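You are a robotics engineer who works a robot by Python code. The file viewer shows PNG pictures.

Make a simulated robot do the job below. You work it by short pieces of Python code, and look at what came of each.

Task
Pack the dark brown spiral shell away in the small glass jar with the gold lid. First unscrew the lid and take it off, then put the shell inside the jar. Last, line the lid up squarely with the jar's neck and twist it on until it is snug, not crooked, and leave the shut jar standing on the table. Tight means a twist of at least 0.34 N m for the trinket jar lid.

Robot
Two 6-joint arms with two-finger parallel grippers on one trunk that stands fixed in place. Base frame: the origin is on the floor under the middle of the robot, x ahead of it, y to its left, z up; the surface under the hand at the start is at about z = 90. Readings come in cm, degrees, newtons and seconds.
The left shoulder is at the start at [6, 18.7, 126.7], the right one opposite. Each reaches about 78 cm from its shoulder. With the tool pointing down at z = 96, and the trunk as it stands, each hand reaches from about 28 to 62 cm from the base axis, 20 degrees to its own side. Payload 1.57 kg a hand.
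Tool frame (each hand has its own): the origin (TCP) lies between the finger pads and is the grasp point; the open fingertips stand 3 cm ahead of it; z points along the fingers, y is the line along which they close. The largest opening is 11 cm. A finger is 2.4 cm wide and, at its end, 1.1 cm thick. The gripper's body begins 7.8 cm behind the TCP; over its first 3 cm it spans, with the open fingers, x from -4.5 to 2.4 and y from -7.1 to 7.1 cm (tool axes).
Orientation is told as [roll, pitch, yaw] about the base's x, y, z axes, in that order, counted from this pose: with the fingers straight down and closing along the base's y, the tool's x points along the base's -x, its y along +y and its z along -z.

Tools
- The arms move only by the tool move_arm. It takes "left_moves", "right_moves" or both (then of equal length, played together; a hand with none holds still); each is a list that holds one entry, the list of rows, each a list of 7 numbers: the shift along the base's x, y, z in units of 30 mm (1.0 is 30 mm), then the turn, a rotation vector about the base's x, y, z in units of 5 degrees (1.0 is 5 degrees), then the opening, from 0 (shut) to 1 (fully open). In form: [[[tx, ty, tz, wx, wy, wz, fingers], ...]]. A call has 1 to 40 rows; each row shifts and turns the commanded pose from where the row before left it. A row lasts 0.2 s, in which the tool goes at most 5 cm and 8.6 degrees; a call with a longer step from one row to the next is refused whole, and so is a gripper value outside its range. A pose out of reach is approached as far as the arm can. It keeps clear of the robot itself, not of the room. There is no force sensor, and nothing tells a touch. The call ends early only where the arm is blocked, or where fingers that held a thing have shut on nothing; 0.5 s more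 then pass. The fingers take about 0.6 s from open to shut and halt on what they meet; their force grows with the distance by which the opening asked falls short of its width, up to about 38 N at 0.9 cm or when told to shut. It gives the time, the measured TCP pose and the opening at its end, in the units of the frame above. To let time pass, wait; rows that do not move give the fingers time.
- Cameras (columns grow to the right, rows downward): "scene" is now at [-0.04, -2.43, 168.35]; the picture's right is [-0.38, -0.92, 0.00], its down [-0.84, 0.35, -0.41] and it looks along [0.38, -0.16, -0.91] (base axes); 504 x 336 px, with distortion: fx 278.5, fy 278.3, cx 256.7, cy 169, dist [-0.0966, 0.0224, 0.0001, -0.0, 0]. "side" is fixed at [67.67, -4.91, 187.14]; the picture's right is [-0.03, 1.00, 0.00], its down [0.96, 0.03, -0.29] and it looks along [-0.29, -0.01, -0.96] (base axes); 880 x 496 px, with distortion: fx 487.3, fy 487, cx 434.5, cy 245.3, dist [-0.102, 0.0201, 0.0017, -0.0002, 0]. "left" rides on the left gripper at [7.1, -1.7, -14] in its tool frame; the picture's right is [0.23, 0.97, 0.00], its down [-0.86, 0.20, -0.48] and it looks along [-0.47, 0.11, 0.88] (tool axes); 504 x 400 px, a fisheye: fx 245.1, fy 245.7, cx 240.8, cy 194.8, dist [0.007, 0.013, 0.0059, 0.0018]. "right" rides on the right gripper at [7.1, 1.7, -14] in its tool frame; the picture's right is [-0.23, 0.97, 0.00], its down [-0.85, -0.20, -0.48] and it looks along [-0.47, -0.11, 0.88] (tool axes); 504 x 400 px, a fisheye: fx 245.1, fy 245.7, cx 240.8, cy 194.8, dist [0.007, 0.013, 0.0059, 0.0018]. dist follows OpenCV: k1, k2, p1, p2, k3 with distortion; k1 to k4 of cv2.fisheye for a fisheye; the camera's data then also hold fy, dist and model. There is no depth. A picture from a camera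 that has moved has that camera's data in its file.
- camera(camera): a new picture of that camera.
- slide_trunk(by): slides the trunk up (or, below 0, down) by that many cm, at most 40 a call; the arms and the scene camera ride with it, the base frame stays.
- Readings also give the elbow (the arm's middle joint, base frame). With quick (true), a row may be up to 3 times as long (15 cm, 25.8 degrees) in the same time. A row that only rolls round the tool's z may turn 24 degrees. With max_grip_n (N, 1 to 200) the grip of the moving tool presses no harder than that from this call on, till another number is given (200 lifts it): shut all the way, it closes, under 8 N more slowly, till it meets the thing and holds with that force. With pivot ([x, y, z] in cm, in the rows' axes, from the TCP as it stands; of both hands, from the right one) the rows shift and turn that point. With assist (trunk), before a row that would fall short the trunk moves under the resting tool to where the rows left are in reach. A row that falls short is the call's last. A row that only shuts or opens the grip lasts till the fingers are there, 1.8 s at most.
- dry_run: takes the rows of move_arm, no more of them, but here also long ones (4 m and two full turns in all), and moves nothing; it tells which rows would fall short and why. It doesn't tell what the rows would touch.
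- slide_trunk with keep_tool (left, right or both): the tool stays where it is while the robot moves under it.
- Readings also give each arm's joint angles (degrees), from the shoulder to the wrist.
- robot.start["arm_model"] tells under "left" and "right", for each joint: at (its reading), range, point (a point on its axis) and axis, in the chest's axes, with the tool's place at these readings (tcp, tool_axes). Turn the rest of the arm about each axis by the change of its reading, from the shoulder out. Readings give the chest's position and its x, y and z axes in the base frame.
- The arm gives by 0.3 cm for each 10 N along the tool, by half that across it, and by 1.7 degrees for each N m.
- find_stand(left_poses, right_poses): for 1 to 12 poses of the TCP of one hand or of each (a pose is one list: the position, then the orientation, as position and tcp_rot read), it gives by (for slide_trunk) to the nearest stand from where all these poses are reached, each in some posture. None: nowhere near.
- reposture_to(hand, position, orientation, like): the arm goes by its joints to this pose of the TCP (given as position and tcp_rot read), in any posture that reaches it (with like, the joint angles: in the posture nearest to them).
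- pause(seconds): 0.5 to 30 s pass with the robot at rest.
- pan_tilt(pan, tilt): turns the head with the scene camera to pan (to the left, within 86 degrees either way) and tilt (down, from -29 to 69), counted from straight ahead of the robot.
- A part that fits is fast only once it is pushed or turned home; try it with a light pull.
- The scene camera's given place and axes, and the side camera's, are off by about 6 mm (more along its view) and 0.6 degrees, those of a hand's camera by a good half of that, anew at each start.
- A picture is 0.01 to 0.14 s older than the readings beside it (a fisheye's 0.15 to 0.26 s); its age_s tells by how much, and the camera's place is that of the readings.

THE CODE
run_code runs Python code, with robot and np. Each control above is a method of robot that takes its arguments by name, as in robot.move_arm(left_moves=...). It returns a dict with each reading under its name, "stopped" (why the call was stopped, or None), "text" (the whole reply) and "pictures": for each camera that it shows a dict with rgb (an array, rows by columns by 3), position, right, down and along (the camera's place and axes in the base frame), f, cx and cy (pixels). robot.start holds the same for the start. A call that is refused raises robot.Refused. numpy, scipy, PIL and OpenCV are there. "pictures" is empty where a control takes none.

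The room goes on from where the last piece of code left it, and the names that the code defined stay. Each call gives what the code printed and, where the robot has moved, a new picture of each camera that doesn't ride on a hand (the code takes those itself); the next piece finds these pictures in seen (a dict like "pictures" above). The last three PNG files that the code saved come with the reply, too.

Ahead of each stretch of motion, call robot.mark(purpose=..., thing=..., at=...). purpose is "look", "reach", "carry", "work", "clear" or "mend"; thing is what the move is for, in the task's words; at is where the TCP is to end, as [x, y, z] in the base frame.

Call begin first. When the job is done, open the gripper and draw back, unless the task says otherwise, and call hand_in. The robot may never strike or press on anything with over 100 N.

Request:
begin()

```text
The code runs in /workdir/runs/start0.
time: 0.0
left_position: [45.16, 12.56, 123.87]
left_tcp_rot: [0.0, -0.1, 0.0]
left_finger_gap: 10.99
left_joint angles: [-8.9, 23.3, 0.0, 81.9, 0.0, 74.7, 8.9]
left_elbow: [20.28, 16.48, 151.62]
right_position: [44.9, -24.34, 121.24]
right_tcp_rot: [0.0, 0.0, 0.0]
right_finger_gap: 10.99
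right_joint angles: [8.4, 23.6, 0.0, 87.7, 0.0, 68.6, -8.4]
right_elbow: [20.12, -20.85, 151.48]
trunk travel left (down, up): [-79.5, 19.5]
chest position: [0.11, -0.15, 126.68]
chest axes: [[1.0, -0.0002, -0.0014], [0.0002, 1.0, 0.0003], [0.0014, -0.0003, 1.0]]
head pan, tilt: [-22.5, 66.0]
at 0 s; pictures: scene, side
```

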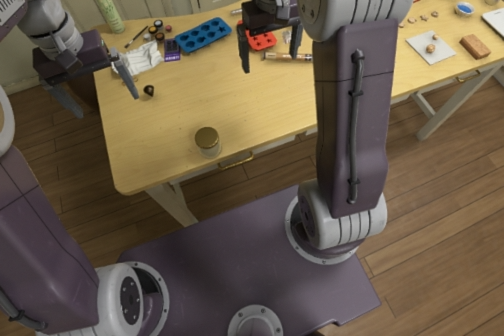

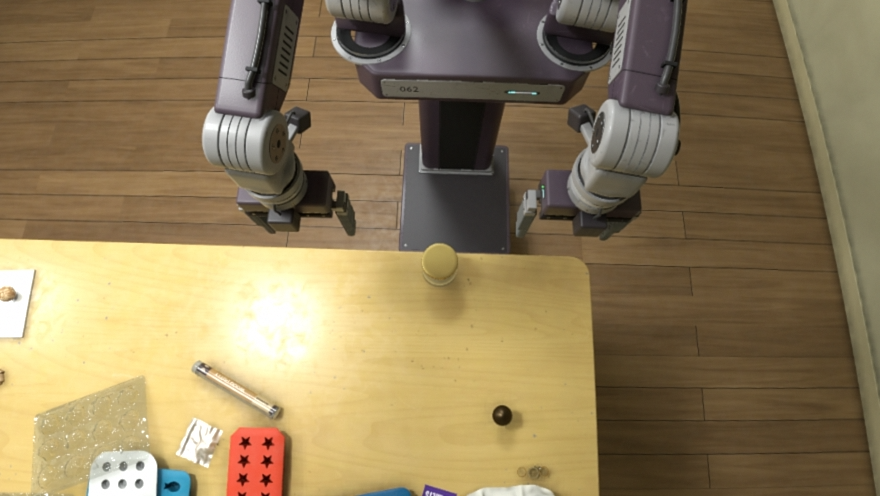

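```python
from PIL import Image
import cv2, json
print(robot.start.keys())
print(robot.start['arm_model'])
P={}
for c in ['scene','side','left','right']:
    r=robot.camera(camera=c)
    P[c]=r['pictures'][c]
    print(c,{k:v for k,v in P[c].items() if k!='rgb'})
def save(p,name,box=None,s=2):
    im=Image.fromarray(np.asarray(p['rgb'],dtype=np.uint8))
    if box: im=im.crop(box)
    im=im.resize((int(im.width*s),int(im.height*s)),Image.BICUBIC)
    im.save(name)
save(P['left'],'l.png'); save(P['right'],'r.png'); save(P['scene'],'s.png',s=3)
```

```text
dict_keys(['stopped', 'text', 'time', 'left_position', 'left_tcp_rot', 'left_finger_gap', 'left_joint angles', 'left_elbow', 'right_position', 'right_tcp_rot', 'right_finger_gap', 'right_joint angles', 'right_elbow', 'trunk travel left (down, up)', 'chest position', 'chest axes', 'head pan, tilt', 'pictures', 'arm_model'])
{'left': {'at': [-8.9, 23.32, 0.0, 81.9, -0.01, 74.75, 8.9], 'range': [[-129.0, 129.0], [-18.0, 155.0], [0.0, 0.0], [2.0, 147.0], [-164.0, 164.0], [-55.0, 115.0], [-172.0, 172.0]], 'point': [[5.84, 18.78, -9.96], [5.82, 18.78, 0.04], [9.16, 18.26, 7.91], [19.99, 16.56, 24.97], [28.52, 15.23, 26.09], [44.82, 12.67, 21.63], [44.83, 12.67, 14.63]], 'axis': [[-0.0014, 0.0003, 1.0], [0.1547, 0.988, -0.0001], [0.0, 0.0, 0.0], [0.1547, 0.988, -0.0001], [-0.9537, 0.1494, 0.2611], [0.1548, 0.9879, 0.0001], [-0.002, 0.0002, 1.0]], 'slides': [False, False, False, False, False, False, False], 'tcp': [44.87, 12.67, -2.67], 'tool_axes': [[-1.0, 0.0, -0.002], [0.0, 1.0, -0.0002], [0.002, -0.0002, -1.0]]}, 'right': {'at': [8.44, 23.62, 0.0, 87.74, 0.0, 68.62, -8.43], 'range': [[-129.0, 129.0], [-18.0, 155.0], [0.0, 0.0], [2.0, 147.0], [-164.0, 164.0], [-55.0, 115.0], [-172.0, 172.0]], 'point': [[5.84, -18.7, -9.95], [5.82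, -18.69, 0.05], [9.21, -19.2, 7.91], [20.14, -20.82, 24.91], [28.75, -22.09, 25.1], [44.5, -24.43, 18.9], [44.51, -24.43, 11.9]], 'axis': [[0.0014, -0.0003, -1.0], [0.1468, 0.9892, -0.0001], [0.0, 0.0, 0.0], [0.1468, 0.9892, -0.0001], [0.9217, -0.1368, -0.3629], [0.1468, 0.9892, -0.0001], [0.0017, -0.0004, -1.0]], 'slides': [False, False, False, False, False, False, False], 'tcp': [44.54, -24.44, -5.4], 'tool_axes': [[-1.0, 0.0002, -0.0017], [0.0002, 1.0, -0.0004], [0.0017, -0.0004, -1.0]]}}
scene {'position': array([-4.0000e-02, -2.4300e+00,  1.6835e+02]), 'right': array([-3.823e-01, -9.241e-01,  2.000e-04]), 'down': array([-0.8444,  0.3492, -0.4062]), 'along': array([ 0.3753, -0.1555, -0.9138]), 'f': 278.5, 'cx': 256.7, 'cy': 169.0, 'fy': 278.3, 'dist': array([-0.0966,  0.0224,  0.0001, -0.    ,  0.    ]), 'model': 'radial', 'age_s': 0.042}
side {'position': array([ 67.67,  -4.91, 187.14]), 'right': array([-0.0289,  0.9996,  0.    ]), 'down': array([ 0.9561,  0.0277, -0.2918]), 'along': array([-0.2917, -0.0084, -0.9565]), 'f': 487.3, 'cx': 434.5, 'cy': 245.3, 'fy': 487.0, 'dist': array([-0.102 ,  0.0201,  0.0017, -0.0002,  0.    ]), 'model': 'radial', 'age_s': 0.038}
left {'position': array([ 38.06,  10.85, 137.88]), 'right': array([-0.2277,  0.9737,  0.0014]), 'down': array([0.8554, 0.1993, 0.4782]), 'along': array([ 0.4654,  0.1101, -0.8782]), 'f': 245.1, 'cx': 240.8, 'cy': 194.8, 'fy': 245.7, 'dist': array([0.007 , 0.013 , 0.0059, 0.0018]), 'model': 'fisheye', 'age_s': 0.189}
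right {'position': array([ 37.76, -22.84, 135.14]), 'right': array([0.2271, 0.9739, 0.0015]), 'down': array([ 0.8549, -0.2001,  0.4787]), 'along': array([ 0.4665, -0.1075, -0.8779]), 'f': 245.1, 'cx': 240.8, 'cy': 194.8, 'fy': 245.7, 'dist': array([0.007 , 0.013 , 0.0059, 0.0018]), 'model': 'fisheye', 'age_s': 0.186}
at 0 s; pictures: l.png, r.png, s.png
```

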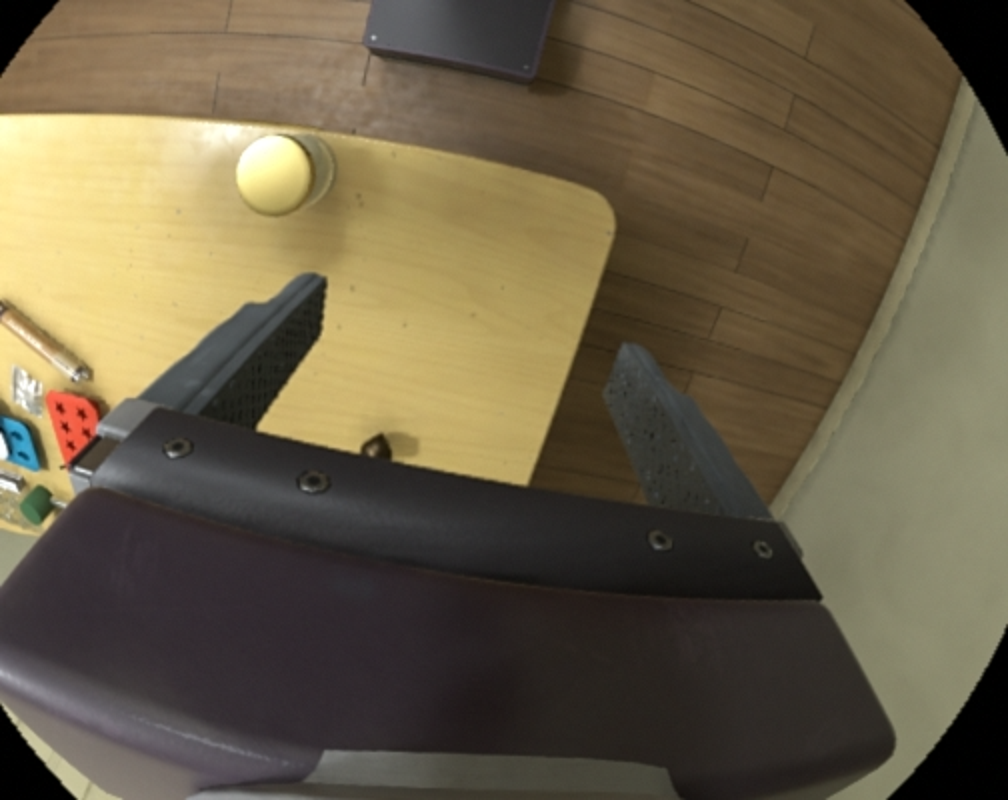

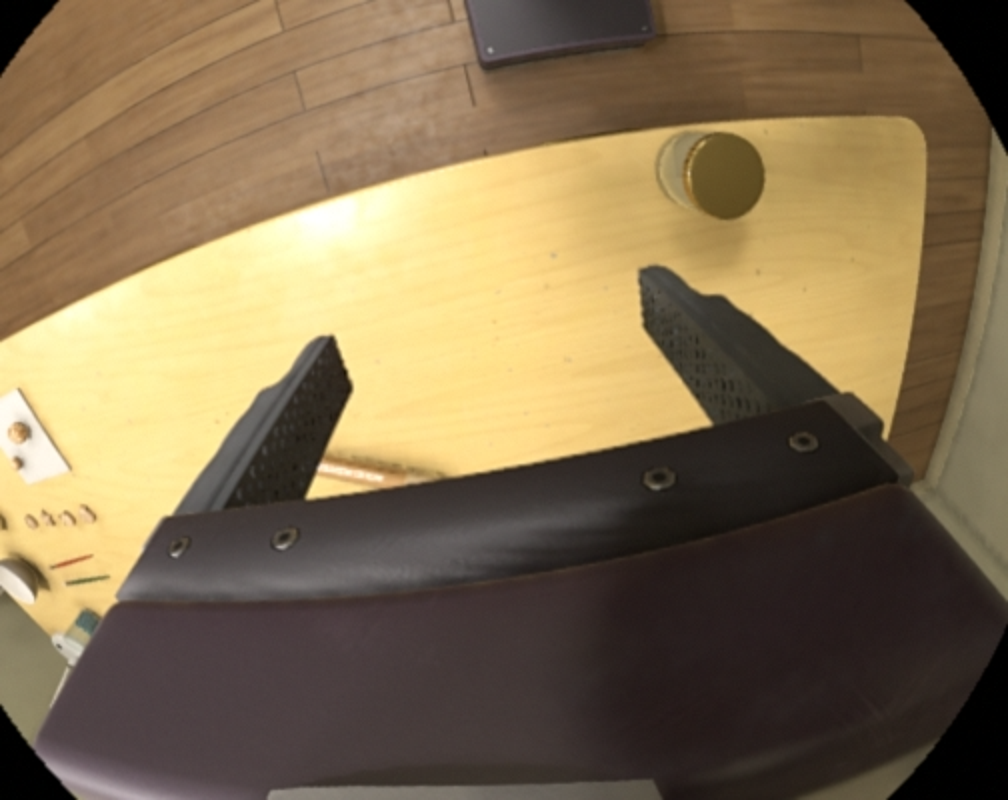

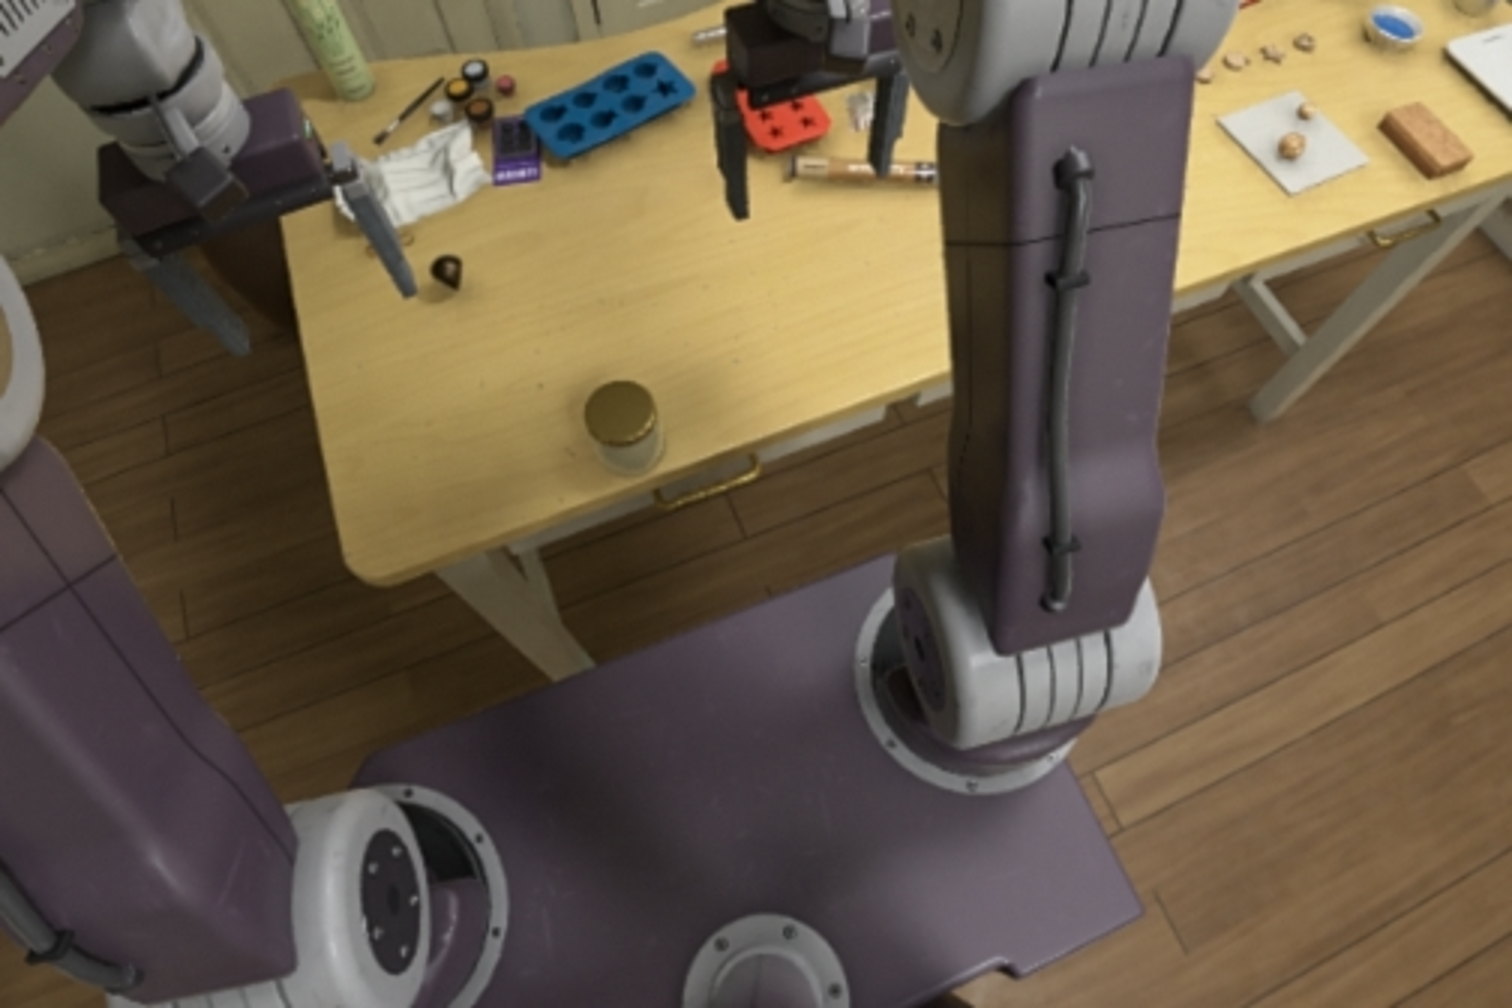

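```python
def K(p): return np.array([[p['f'],0,p['cx']],[0,p.get('fy',p['f']),p['cy']],[0,0,1.]])
def Rm(p): return np.array([p['right'],p['down'],p['along']])
def proj(p,X):
    X=np.atleast_2d(np.asarray(X,float)); c=(X-p['position'])@Rm(p).T
    if p['model']=='fisheye':
        r=np.hypot(c[:,0],c[:,1]); th=np.arctan2(r,c[:,2]); k=p['dist']
        td=th*(1+k[0]*th**2+k[1]*th**4+k[2]*th**6+k[3]*th**8)
        s=td/np.maximum(r,1e-9)
        return np.c_[p['f']*c[:,0]*s+p['cx'],p['fy']*c[:,1]*s+p['cy']]
    uv,_=cv2.projectPoints(c.reshape(-1,1,3),np.zeros(3),np.zeros(3),K(p),np.asarray(p['dist'],float))
    return uv.reshape(-1,2)
def ray(p,uv):
    uv=np.array(uv,float).reshape(-1,1,2)
    if p['model']=='fisheye': n=cv2.fisheye.undistortPoints(uv,K(p),np.asarray(p['dist'],float))
    else: n=cv2.undistortPoints(uv,K(p),np.asarray(p['dist'],float))
    n=n.reshape(-1,2); d=np.c_[n,np.ones(len(n))]@Rm(p)
    d/=np.linalg.norm(d,axis=1)[:,None]
    return d[0] if len(d)==1 else d
def onz(p,uv,z):
    d=ray(p,uv); 
    if d.ndim==1: return p['position']+d*(z-p['position'][2])/d[2]
    return p['position']+d*((z-p['position'][2])/d[:,2])[:,None]
def tri(obs):
    A=np.zeros((3,3));b=np.zeros(3)
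    for p,uv in obs:
        d=ray(p,uv);M=np.eye(3)-np.outer(d,d);A+=M;b+=M@p['position']
    X=np.linalg.solve(A,b)
    return X,[np.round(proj(p,X)[0]-uv,1) for p,uv in obs]
def crop(p,c,h,S=640,pts=None):
    x0,y0=int(c[0]-h),int(c[1]-h)
    im=Image.fromarray(np.asarray(p['rgb'],dtype=np.uint8)).crop((x0,y0,x0+2*h,y0+2*h)).resize((S,S),Image.BICUBIC)
    a=np.array(im); s=S/(2*h)
    st=10 if h<=60 else 20
    for u in range((x0//st+1)*st,x0+2*h,st):
        X=int((u+.5-x0)*s); cv2.line(a,(X,0),(X,10),(255,0,0),1); cv2.putText(a,str(u),(X-12,22),0,.4,(255,0,0),1)
    for v in range((y0//st+1)*st,y0+2*h,st):
        Y=int((v+.5-y0)*s); cv2.line(a,(0,Y),(10,Y),(255,0,0),1); cv2.putText(a,str(v),(12,Y+4),0,.4,(255,0,0),1)
    if pts is not None:
        for q in pts:
            cv2.circle(a,(int(round((q[0]+.5-x0)*s)),int(round((q[1]+.5-y0)*s))),1,(255,0,255),-1)
    return a
def sheet(ims,name,n=2):
    while len(ims)%n: ims.append(np.zeros_like(ims[0]))
    Image.fromarray(np.vstack([np.hstack(ims[i:i+n]) for i in range(0,len(ims),n)])).save(name)
P0=dict(P)
sheet([crop(P['scene'],(208,142),25),crop(P['side'],(440,264),30),crop(P['left'],(142,87),35),crop(P['right'],(356,87),35)],'jar.png')
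sheet([crop(P['scene'],(149,91),15),crop(P['side'],(502,415),20),crop(P['left'],(190,222),20),crop(P['scene'],(432,40),40)],'shell.png')
```

```text
at 0 s; pictures: jar.png, shell.png
```

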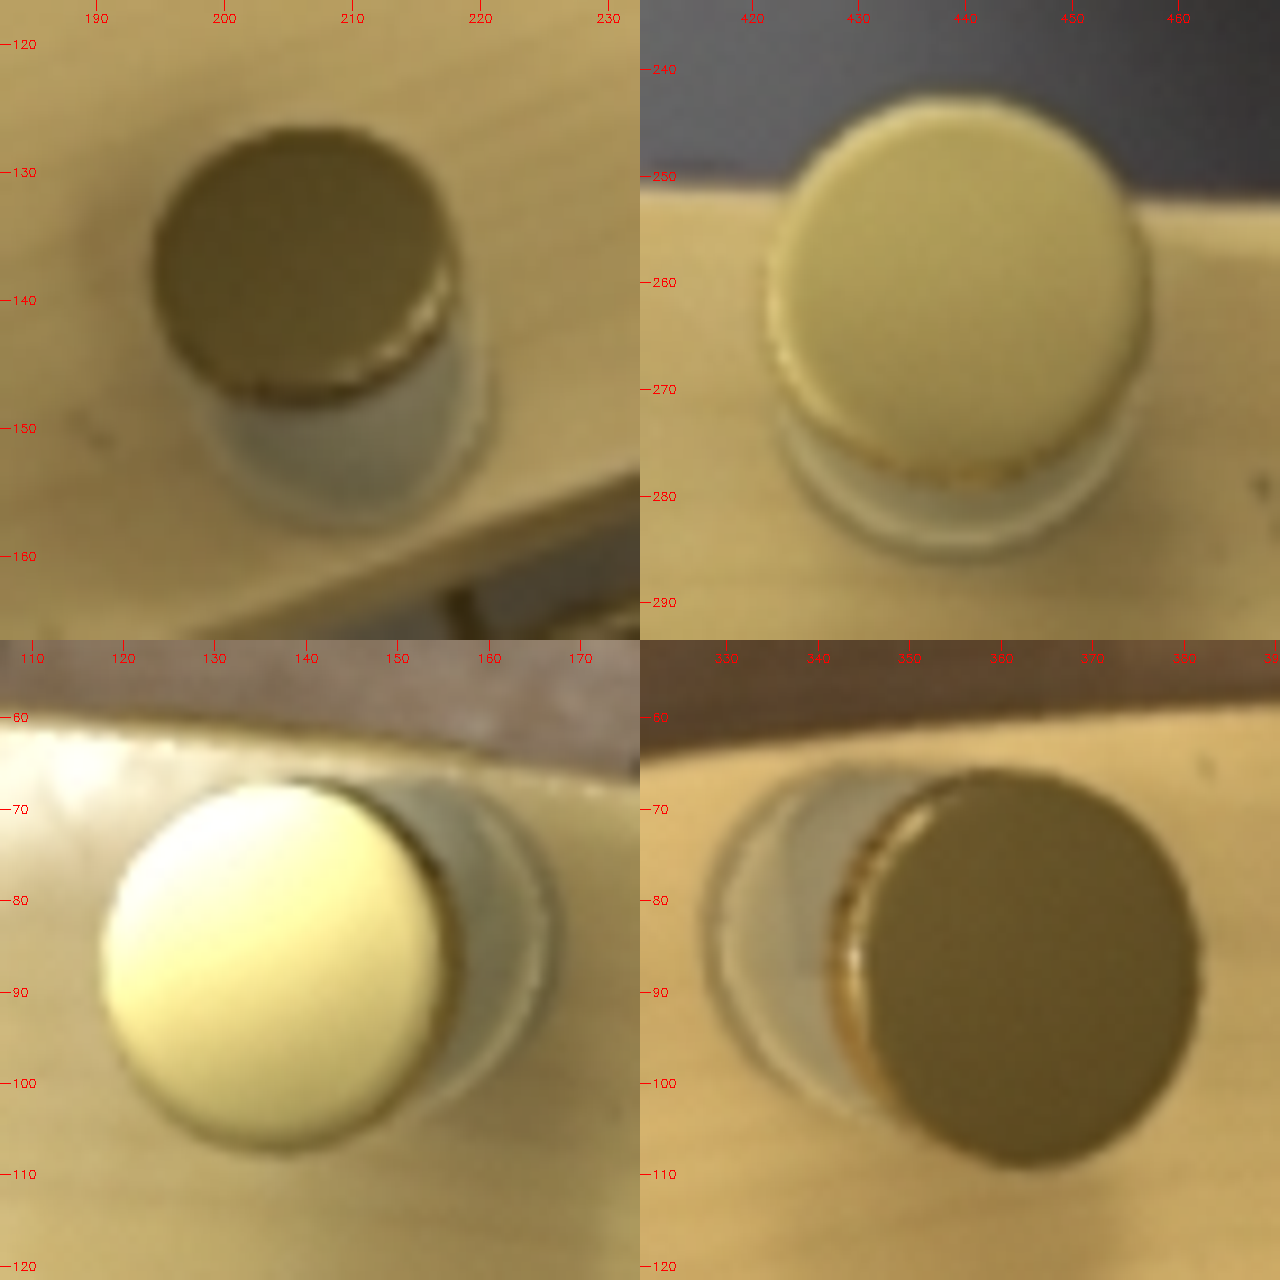

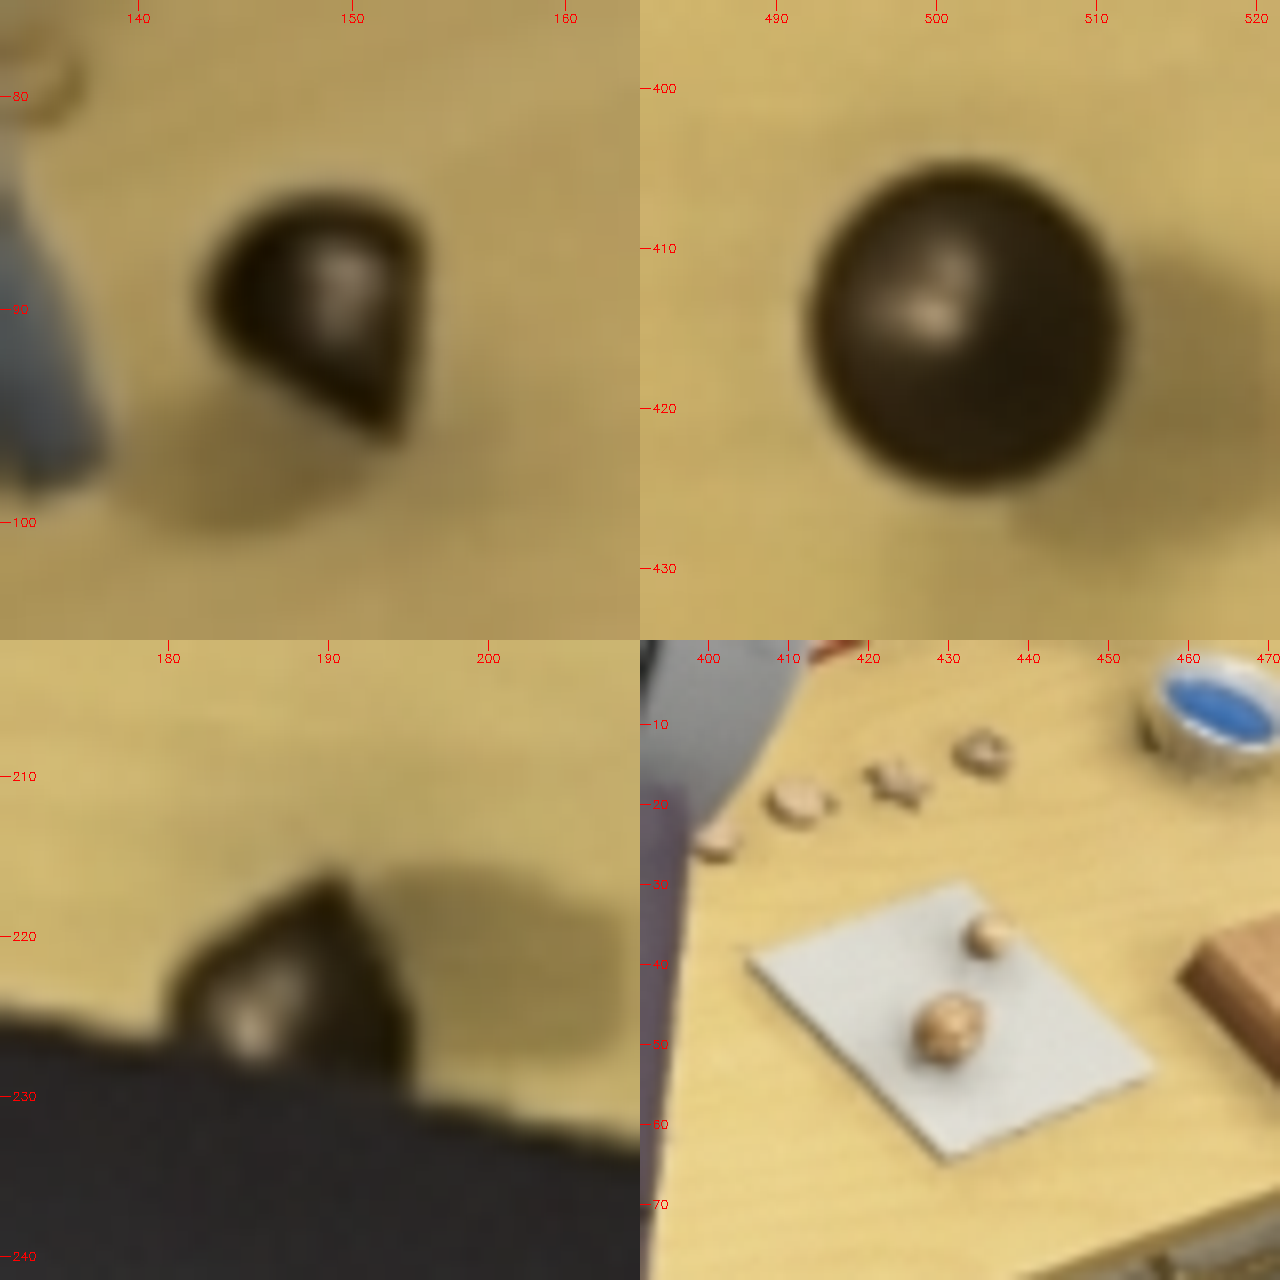

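```python
X,e=tri([(P['scene'],(205.9,136.3)),(P['side'],(439.5,260.2)),(P['left'],(136.3,87.5)),(P['right'],(362.7,87.6))]);print(X,e)
X2,e=tri([(P['left'],(136.3,87.5)),(P['right'],(362.7,87.6))]);print(X2,e)
print('tip',tri([(P['scene'],(152.3,96.4)),(P['left'],(190.5,215.5))]))
print('ctr',tri([(P['scene'],(148.4,89)),(P['side'],(501.7,415))]))
def circ(c,r,z,n=60):
    t=np.linspace(0,2*np.pi,n,endpoint=False);return np.c_[c[0]+r*np.cos(t),c[1]+r*np.sin(t),np.full(n,z)]
print(onz(P['side'],[(421.3,261),(457.6,261)],X[2]),onz(P['left'],[(138,66.7),(136,107.8)],X[2]),onz(P['right'],[(360,65.5),(364,109.4)],X[2]))
print(onz(P['side'],[(491.7,415),(511.7,415),(502,404.5),(502,425.3)],92))
print(onz(P['side'],[(439,286)],90),onz(P['left'],[(168,84)],90),onz(P['right'],[(327.3,84)],90),onz(P['scene'],[(212,158.5)],90))
# table spots
print(tri([(P['left'],(176,144)),(P['right'],(380,136))]))
print(tri([(P['left'],(202.5,162.5)),(P['right'],(403,144))]))
```

```text
[43.35440704 -4.80819547 99.19146283] [array([0.8, 0.2]), array([-0.7, -2. ]), array([1.8, 0.7]), array([0.7, 2.3])]
[43.08842299 -5.02112826 99.48356011] [array([ 0.2, -0.9]), array([0.2, 0.9])]
tip (array([67.84595316,  7.04838045, 95.17741135]), [array([ 0.1, -0.3]), array([ 0.4, -0.3])])
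ctr (array([71.27835258,  7.47589774, 95.28669115]), [array([ 0.5, -0.1]), array([0.9, 0. ])])
[[43.98759823 -8.05910841 99.19146283]
 [43.79185906 -1.27786954 99.19146283]] [[39.86659148 -5.34661465 99.19146283]
 [46.64396955 -4.79256678 99.19146283]] [[39.54112239 -4.91106423 99.19146283]
 [46.45509506 -4.99291045 99.19146283]]
[[71.44598366  5.88702813 92.        ]
 [71.37120943  9.63498648 92.        ]
 [69.50425627  7.82026333 92.        ]
 [73.25736594  7.81236784 92.        ]]
[46.67129475 -4.59785102 90.        ] [42.93275157 -2.39522919 90.        ] [42.7760986  -7.56652899 90.        ] [40.83847034 -4.17399275 90.        ]
(array([53.8869733 ,  1.62384877, 92.57256976]), [array([ 0.1, -0.3]), array([0.1, 0.3])])
(array([56.54885018,  7.45639767, 92.55548605]), [array([ 0.2, -0.7]), array([0.1, 0.7])])
at 0 s; pictures: none, as the robot has not moved
```

```python
def avg(c,n=6):
    ps=[robot.camera(camera=c)['pictures'][c] for _ in range(n)]
    p=dict(ps[0]); p['rgb']=np.mean([np.asarray(q['rgb'],float) for q in ps],0).round().astype(np.uint8); return p
P={c:avg(c) for c in P}; P0=dict(P)
def rect(p,z,xr,yr,res=0.1):
    xs=np.arange(xr[0],xr[1],res); ys=np.arange(yr[0],yr[1],res)
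    Xg,Yg=np.meshgrid(xs,ys,indexing='ij')
    uv=proj(p,np.c_[Xg.ravel(),Yg.ravel(),np.full(Xg.size,z)]).astype(np.float32)
    return cv2.remap(np.asarray(p['rgb'],np.uint8),uv[:,0].reshape(Xg.shape),uv[:,1].reshape(Xg.shape),cv2.INTER_CUBIC)
def enh(a):
    g=cv2.cvtColor(a,cv2.COLOR_RGB2GRAY).astype(np.float32)
    h=cv2.GaussianBlur(g,(0,0),1)/ (cv2.GaussianBlur(g,(0,0),12)+1)
    return np.dstack([np.clip(128+(h-1)*1200,0,255).astype(np.uint8)]*3)
sheet([enh(rect(P[c],92.5,(35,85),(-35,30))) for c in P],'rect.png')
```

```text
at 0 s; pictures: rect.png
```

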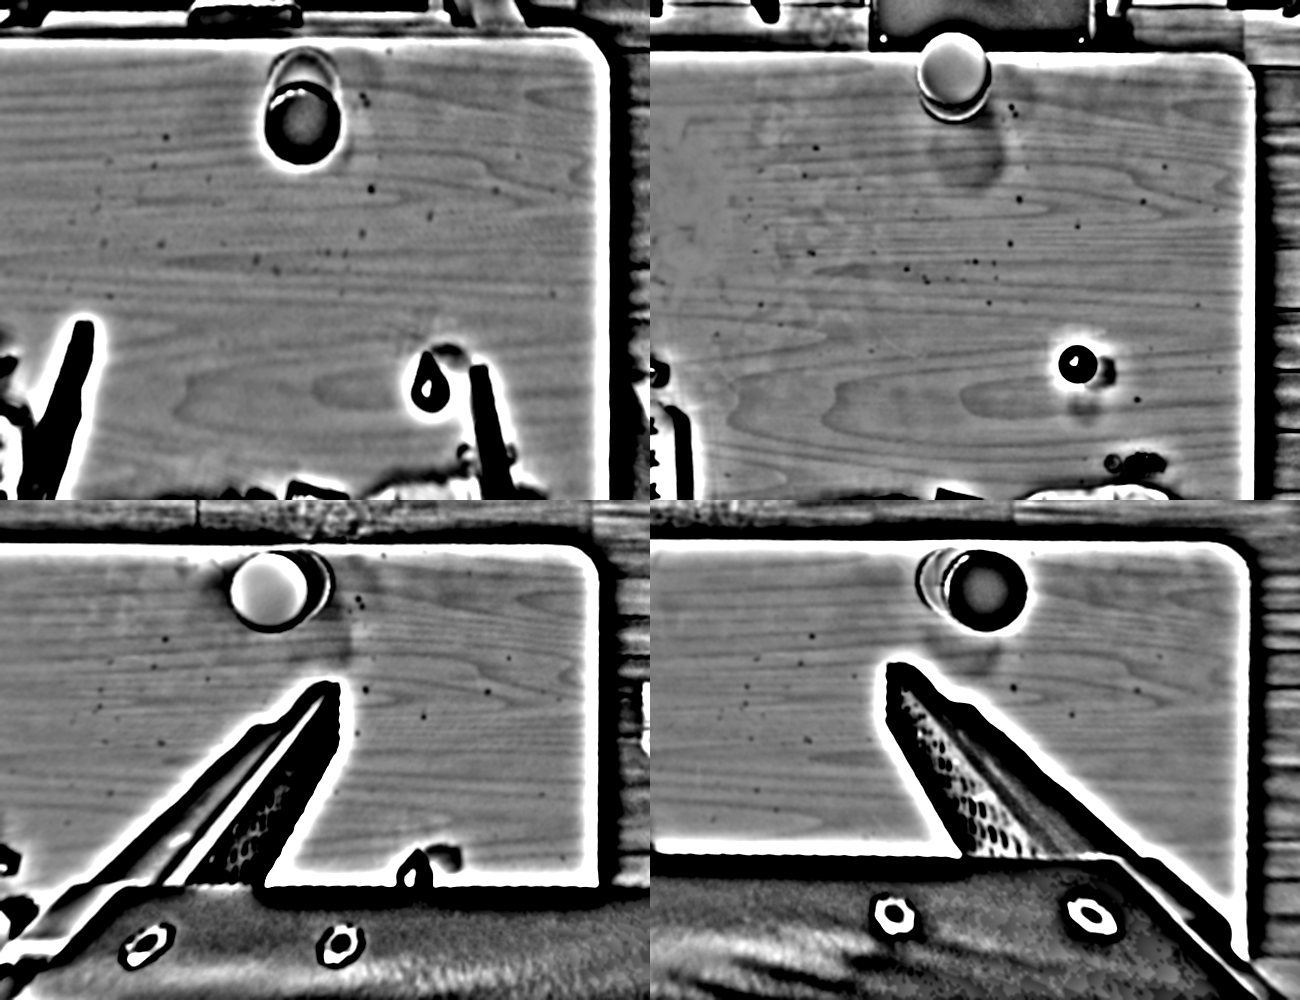

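```python
from scipy.optimize import least_squares
from scipy.spatial.transform import Rotation as Rot
sp={'A':[(166,137),(166,148),(165,139),(162,136)],'B':[(155,165),(155,175),(154,167),(150,163)],'C':[(371,189),(369,199),(366,190),(364,188)],
'D':[(430,216),(427,226),(423,217),(422,215)],'E':[(496,190),(493,201),(487,192),(487,190)],'F':[(161,244),(163,253),(162,243),(157,241)],
'G':[(362,233),(360,243),(357,233),None],'H':[(110,296),(111,304),(111,293),(105,292)],'I':[(362,96),(361,107),(358,99),None],'J':[(553,295),(548,305),(542,295),None],
'K':[(518,156),(515,167),(509,158),(509,157)],'L':[(257,260),(256,269),None,None]}
def hp(a,s1=1.5):
    g=cv2.cvtColor(a,cv2.COLOR_RGB2GRAY).astype(np.float32)
    return cv2.GaussianBlur(g,(0,0),s1)/(cv2.GaussianBlur(g,(0,0),6)+1)
def submin(h,u,v,w=3):
    u=int(round(u));v=int(round(v))
    s=h[v-w:v+w+1,u-w:u+w+1]; j,i=np.unravel_index(s.argmin(),s.shape); u+=i-w; v+=j-w
    du=(h[v,u-1]-h[v,u+1])/(2*(h[v,u-1]+h[v,u+1]-2*h[v,u])); dv=(h[v-1,u]-h[v+1,u])/(2*(h[v-1,u]+h[v+1,u]-2*h[v,u]))
    return u+np.clip(du,-1,1),v+np.clip(dv,-1,1)
OBS=[] # (cam name, picture, point name, uv)
for i,c in enumerate(['scene','side','left','right']):
    h=hp(rect(P[c],92.5,(35,85),(-35,30)))
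    for n in sp:
        if sp[n][i] is None: continue
        u,v=submin(h,*sp[n][i],w=2)
        OBS.append((c,P[c],n,proj(P[c],[35+v*.1,-35+u*.1,92.5])[0]))
CAM=['scene','side','left','right']
COR={c:np.zeros(6) for c in CAM}
def cor(p,d):
    q=dict(p);R=Rm(p); q['position']=p['position']+d[:3]@R
    R2=Rot.from_rotvec(np.radians(d[3:])).as_matrix()@R
    q['right'],q['down'],q['along']=R2; return q
for c,uv in zip(CAM,[(205.9,136.3),(439.5,260.2),(136.3,87.5),(362.7,87.6)]): OBS.append((c,P[c],'_lid',np.array(uv)))
def BA(verbose=True):
    global COR,PT,ZT
    names=sorted({o[2] for o in OBS})
    x0=np.r_[np.zeros(24),92.5,np.concatenate([tri([(o[1],o[3]) for o in OBS if o[2]==n])[0] for n in names])]
    def f(x):
        r=[]
        for c,p,n,uv in OBS:
            i=CAM.index(c);k=names.index(n)
            r+=list((proj(cor(p,x[6*i:6*i+6]),x[25+3*k:28+3*k])[0]-uv)/(0.6 if n[0]=='_' else 0.3 if i<2 else 0.45))
        for i in range(4):
            s=1 if i<2 else .55
            r+=list(x[6*i:6*i+6]/(s*np.array([.35,.35,.6,.4,.4,.4])))
        for k,n in enumerate(names):
            if n[0]!='_': r.append((x[27+3*k]-x[24])/0.02)
        return np.array(r)
    s=least_squares(f,x0); x=s.x
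    cov=np.linalg.inv(s.jac.T@s.jac); sd=np.sqrt(np.diag(cov))
    COR={c:x[6*i:6*i+6] for i,c in enumerate(CAM)}; ZT=x[24]; PT={n:x[25+3*k:28+3*k] for k,n in enumerate(names)}
    print('cost',s.cost,len(s.fun)-len(x),'ZT',ZT,sd[24]); 
    for c in CAM: print(c,COR[c].round(2))
    for k,n in enumerate(names):
        if n[0]=='_' or n=='C': print(n,PT[n].round(2),sd[25+3*k:28+3*k].round(2))
    for j,o in enumerate(OBS):
        if np.abs(s.fun[2*j:2*j+2]).max()>2.5: print('bad',j,o[0],o[2],s.fun[2*j:2*j+2].round(1))
BA()
```

```text
cost 8.29911661794372 66 ZT 91.48924387600162 0.4588239612899084
scene [ 0.09  0.02  0.95  0.02 -0.15 -0.22]
side [-0.14 -0.18 -0.07 -0.23  0.14 -0.09]
left [ 0.17  0.02 -0.23  0.01 -0.12 -0.07]
right [-0.06  0.08  0.17  0.14  0.17  0.14]
C [54.23  1.54 91.49] [0.24 0.18 0.46]
_lid [43.17 -5.08 99.02] [0.2  0.16 0.4 ]
at 0 s; pictures: none, as the robot has not moved
```

```python
Q={c:cor(P[c],COR[c]) for c in CAM}
J=PT['_lid']
mod=np.vstack([circ(J,3.4,J[2]-.15),circ(J,3.4,J[2]-1.3),circ(J,3.45,ZT+.3)])
sheet([crop(Q[c],cc,h,pts=proj(Q[c],mod)) for c,cc,h in [('scene',(208,142),25),('side',(440,264),30),('left',(142,87),35),('right',(356,87),35)]],'jar.png')
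print('tip',tri([(Q['scene'],(152.3,96.4)),(Q['left'],(190.5,215.5))]),onz(Q['scene'],(152.3,96.4),ZT),onz(Q['left'],(190.5,215.5),ZT))
print('ctr',tri([(Q['scene'],(148.4,89)),(Q['side'],(501.7,415))]))
print(onz(Q['side'],[(491.7,415),(511.7,415),(502,404.5),(502,425.3)],95))
```

```text
tip (array([70.41996753,  6.87027166, 91.66210922]), [array([-0. ,  0.1]), array([-0.1,  0.1])]) [70.60916277  6.87577963 91.48924388] [70.51466922  6.87402198 91.48924388]
ctr (array([70.78911225,  6.92255018, 95.20543485]), [array([ 0., -0.]), array([ 0., -0.])])
[[70.83272677  5.13347315 95.        ]
 [70.76238264  8.76454163 95.        ]
 [68.95209249  7.00874171 95.        ]
 [72.58894812  6.99670866 95.        ]]
at 0 s; pictures: jar.png
```

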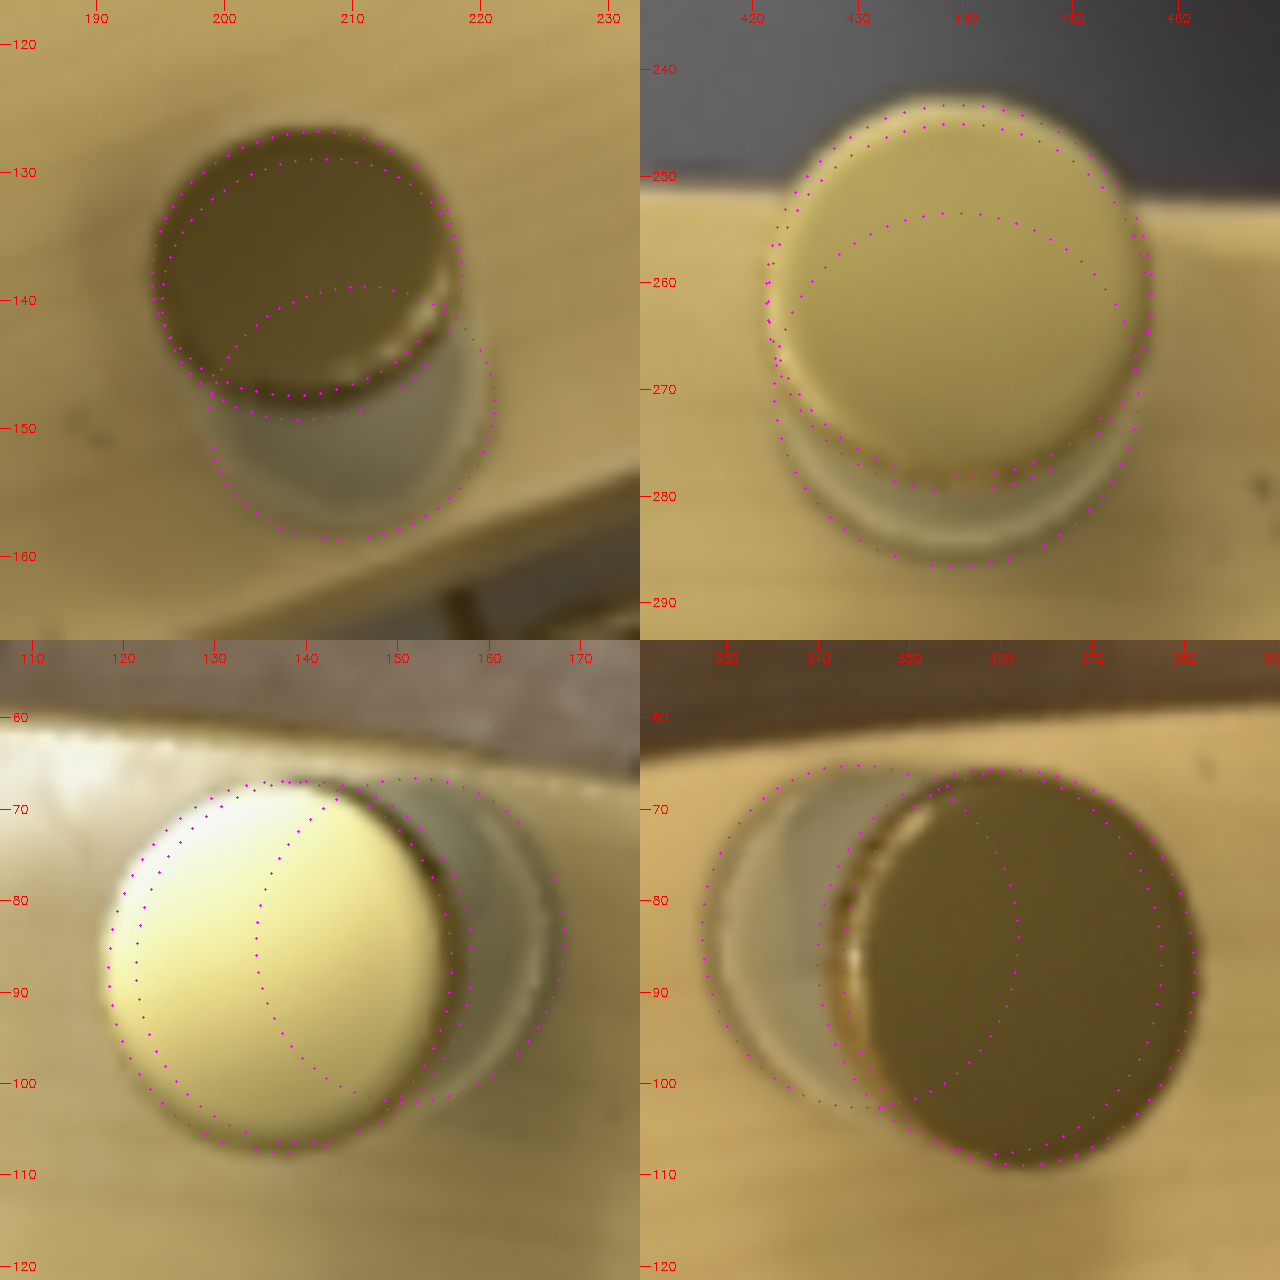

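```python
AM=robot.start['arm_model']; CH=np.array(robot.start['chest position']); CA=np.array(robot.start['chest axes'])
R0=np.diag([-1.,1,-1])
def rpy2R(r): return Rot.from_euler('xyz',r,degrees=True).as_matrix()@R0
def R2rpy(R): return Rot.from_matrix(R@R0.T).as_euler('xyz',degrees=True)
def FK(h,q,dz=0,allp=False):
    m=AM[h];R=np.eye(3);t=np.zeros(3);pts=[]
    for i in range(7):
        a=np.array(m['axis'][i]);p=np.array(m['point'][i]); pts.append(R@p+t)
        if np.linalg.norm(a)<.5: continue
        Ri=Rot.from_rotvec(a/np.linalg.norm(a)*np.radians(q[i]-m['at'][i])).as_matrix()
        t=t+R@(p-Ri@p);R=R@Ri
    X=CH+CA.T@(R@np.array(m['tcp'])+t)+[0,0,dz]; Rt=CA.T@R@np.array(m['tool_axes']).T
    if allp: return [CH+CA.T@p+[0,0,dz] for p in pts]
    return X,Rt
def IK(h,X,R,q0,dz=0):
    idx=[0,1,3,4,5,6];rg=np.array(AM[h]['range'])[idx]
    def f(v):
        q=np.zeros(7);q[idx]=v;x,r=FK(h,q,dz)
        return np.r_[x-X,20*Rot.from_matrix(r@R.T).as_rotvec()]
    s=least_squares(f,np.clip(np.array(q0,float)[idx],rg[:,0]+.1,rg[:,1]-.1),bounds=(rg[:,0],rg[:,1]))
    q=np.zeros(7);q[idx]=s.x;return q,np.linalg.norm(s.fun)
def sideR(az,tilt,up):
    a,t=np.radians([az,tilt]);z=np.array([np.cos(a)*np.cos(t),np.sin(a)*np.cos(t),-np.sin(t)])
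    x=np.array([np.cos(a)*np.sin(t),np.sin(a)*np.sin(t),np.cos(t)])*(1 if up else -1)
    return np.c_[x,np.cross(z,x),z]
G=np.array([43.17,-5.08,94.5])
for dz in [0,-10,-20]:
  for az in [20,45,70,90,110]:
    for up in [0,1]:
        R=sideR(az,20,up);X=G-R[:,2]*1
        out=[]
        for q0 in [[8,60,0,100,0,0,0],[8,60,0,100,80,70,-90],[8,60,0,100,-80,70,90],[8,60,0,100,80,70,90],[8,60,0,100,-80,70,-90]]:
            q,e=IK('right',X,R,q0,dz)
            if e<.05 and not any(np.abs(q-o).max()<2 for o in out): out.append(q.round(0))
        print(dz,az,up,[list(o.astype(int).tolist()) for o in out])
```

```text
0 20 0 []
0 20 1 []
0 45 0 [[8, 82, 0, 124, 131, 87, 159]]
0 45 1 [[8, 82, 0, 124, 131, 87, -21]]
0 70 0 []
0 70 1 [[16, 80, 0, 104, 95, 70, -4]]
0 90 0 [[15, 84, 0, 81, 70, 75, -165]]
0 90 1 [[15, 84, 0, 81, 70, 75, 15]]
0 110 0 [[11, 95, 0, 48, 54, 91, -148]]
0 110 1 [[11, 95, 0, 48, 54, 91, 32]]
-10 20 0 []
-10 20 1 []
-10 45 0 [[8, 61, 0, 140, 130, 83, 163]]
-10 45 1 [[8, 61, 0, 140, 130, 83, -17]]
-10 70 0 []
-10 70 1 [[16, 60, 0, 119, 93, 70, 2]]
-10 90 0 [[15, 65, 0, 96, 69, 76, -161]]
-10 90 1 [[15, 65, 0, 96, 69, 76, 19]]
-10 110 0 [[11, 74, 0, 69, 54, 91, -149]]
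-10 110 1 [[11, 74, 0, 69, 54, 91, 31]]
-20 20 0 []
-20 20 1 []
-20 45 0 []
-20 45 1 []
-20 70 0 [[16, 40, 0, 126, 88, 70, -164]]
-20 70 1 [[16, 40, 0, 126, 88, 70, 16]]
-20 90 0 [[15, 48, 0, 103, 67, 80, -151]]
-20 90 1 [[15, 48, 0, 103, 67, 80, 29]]
-20 110 0 [[11, 59, 0, 77, 54, 95, -143]]
-20 110 1 [[11, 59, 0, 77, 54, 95, 37]]
at 0 s; pictures: none, as the robot has not moved
```

```python
CMD={h:[np.array(robot.start[h+'_position'],float),rpy2R(robot.start[h+'_tcp_rot']),1.0] for h in ['left','right']}
LAST=robot.start
def prof(n,a=0.2):
    t=(np.arange(n)+.5)/n; v=np.minimum(1,np.minimum(t,1-t)/a) if a>0 else np.ones(n); s=np.cumsum(v); return s/s[-1]
def bez(pts,s):
    pts=[np.array(p,float) for p in pts]
    while len(pts)>1: pts=[(1-s)*a+s*b for a,b in zip(pts,pts[1:])]
    return pts[0]
def seg(st,X=None,R=None,g=None,n=10,via=(),w=None,a=.2):
    X0,Ra,g0=st; X=X0 if X is None else np.array(X,float); g=g0 if g is None else g
    if w is None: w=np.zeros(3) if R is None else Rot.from_matrix(R@Ra.T).as_rotvec()
    else: w=np.radians(w)
    return [[bez([X0,*via,X],s),Rot.from_rotvec(w*s).as_matrix()@Ra,g0+(g-g0)*s] for s in prof(n,a)]
def rows(h,path):
    out=[];pr=CMD[h]
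    for p in path:
        out.append([*((p[0]-pr[0])/3),*(np.degrees(Rot.from_matrix(p[1]@pr[1].T).as_rotvec())/5),float(np.clip(p[2],0,1))]);pr=p
    return [[[float(v) for v in r] for r in out]]
def check(h,path,every=4):
    r=np.array(rows(h,path)[0]);print(h,'n',len(r),'max step',(np.linalg.norm(r[:,:3],axis=1).max()*3).round(2),(np.linalg.norm(r[:,3:6],axis=1).max()*5).round(2))
    q=LAST[h+'_joint angles'];dz=LAST['chest position'][2]-CH[2]
    for i,p in enumerate(path):
        q,e=IK(h,p[0],p[1],q,dz)
        if i%every==0 or i==len(path)-1 or e>.05: print(i,p[0].round(1),q.round(0),round(e,2))
def show(r):
    print('t',r['time'],'stopped',r['stopped'],'chest',r['chest position'])
    for h in CMD:
        Rr=rpy2R(r[h+'_tcp_rot'])
        print(h,r[h+'_position'],r[h+'_tcp_rot'],'gap',r[h+'_finger_gap'],'q',r[h+'_joint angles'],'\n   err',(np.array(r[h+'_position'])-CMD[h][0]).round(2),np.degrees(Rot.from_matrix(Rr@CMD[h][1].T).as_rotvec()).round(2))
def go(left=None,right=None,dry=False,**kw):
    global LAST
    a={}
    if left: a['left_moves']=rows('left',left)
    if right: a['right_moves']=rows('right',right)
    if dry: print(robot.dry_run(**a)['text']);return
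    r=robot.move_arm(**a,**kw)
    if left: CMD['left']=list(left[-1])
    if right: CMD['right']=list(right[-1])
    LAST=r;show(r);return r
RH=sideR(75,20,1)
pr=seg(CMD['right'],G-RH[:,2]*8,RH,1,n=28,via=[(41,-24,102)])
pl=seg(CMD['left'],(J[0],J[1],106),g=0.85,n=28,via=[(J[0],J[1],120)],w=(0,0,-198),a=.15)
check('right',pr);check('left',pl);go(pl,pr,dry=True)
```

```text
right n 28 max step 1.57 5.36
0 [ 44.9 -24.3 121.1] [ 8. 24.  0. 87.  0. 69. -8.] 0.0
4 [ 44.2 -24.2 117.6] [11. 29.  0. 87.  6. 69. -5.] 0.0
8 [ 43.1 -23.3 111.7] [17. 39.  0. 87. 17. 69. -0.] 0.0
12 [ 42.2 -21.7 106.7] [22. 50.  0. 88. 29. 69.  3.] 0.0
16 [ 41.6 -19.4 102.7] [26. 59.  0. 90. 42. 69.  6.] 0.0
20 [ 41.3 -16.3  99.5] [28. 68.  0. 94. 57. 69.  6.] 0.0
24 [ 41.2 -13.2  97.6] [28. 74.  0. 99. 72. 70.  4.] 0.0
27 [ 41.2 -12.3  97.2] [ 28.  76.   0. 101.  76.  71.   3.] 0.0
left n 28 max step 1.4 8.32
0 [ 45.1  12.4 123.8] [-9. 24.  0. 82. -0. 75.  8.] 0.0
4 [ 44.7   8.5 122.8] [-15.  25.   0.  82.   0.  73. -10.] 0.0
8 [ 44.2   3.8 120.8] [-21.  28.   0.  82.   0.  70. -36.] 0.0
12 [4.380e+01 1.000e-01 1.182e+02] [-26.  31.   0.  82.   0.  67. -65.] 0.0
16 [ 43.5  -2.6 115.1] [-29.  35.   0.  82.   0.  62. -95.] 0.0
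20 [ 43.3  -4.3 111.3] [ -32.   40.    0.   83.    0.   57. -126.] 0.0
24 [ 43.2  -5.  107.2] [ -32.   45.    0.   84.    0.   51. -157.] 0.0
27 [ 43.2  -5.1 106. ] [ -32.   46.    0.   84.    0.   50. -166.] 0.0
every row is in reach
at 0 s; pictures: scene, side
```

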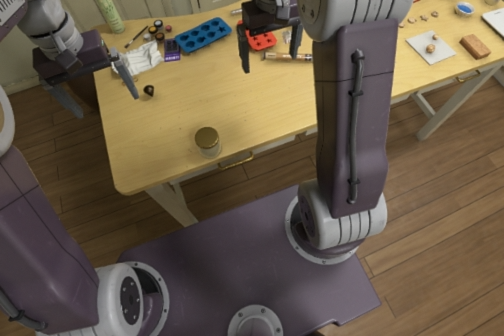

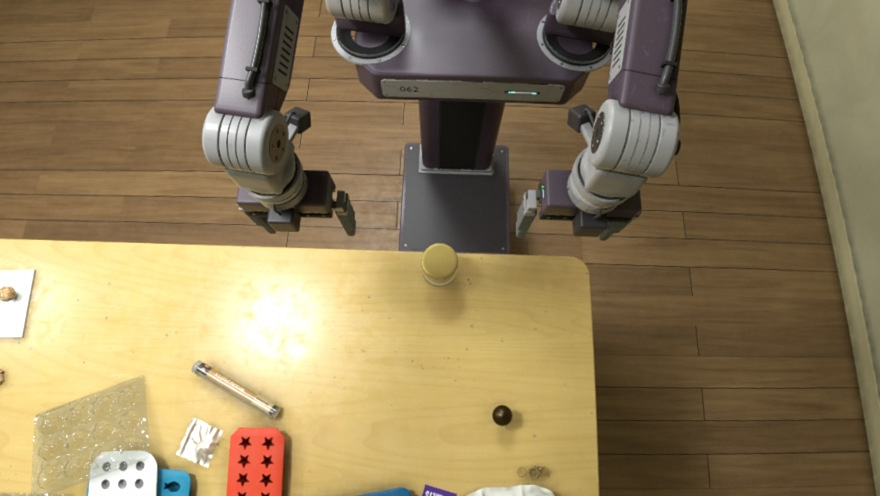

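```python
np.set_printoptions(suppress=True)
robot.mark(purpose='reach',thing='small glass jar and its gold lid',at=[float(J[0]),float(J[1]),106.])
go(pl,pr)
P1={c:avg(c,4) for c in CAM}
save(P1['left'],'l.png');save(P1['right'],'r.png')
```

```text
t 7.0 stopped None chest [0.16, -0.11, 126.67]
left [43.06, -5.09, 106.01] [0.0, -0.2, 161.9] gap 9.48 q [-32.7, 45.4, 0.0, 85.7, -0.1, 48.9, -165.4] 
   err [-0.11 -0.01  0.01] [ 0.03  0.1  -0.1 ]
right [41.03, -12.42, 97.17] [-0.5, 69.8, -105.1] gap 10.99 q [28.2, 75.6, 0.0, 101.7, 75.5, 70.4, 2.9] 
   err [-0.19 -0.08 -0.07] [-0.15  0.22  0.37]
at 7 s; pictures: scene, side, l.png, r.png
```

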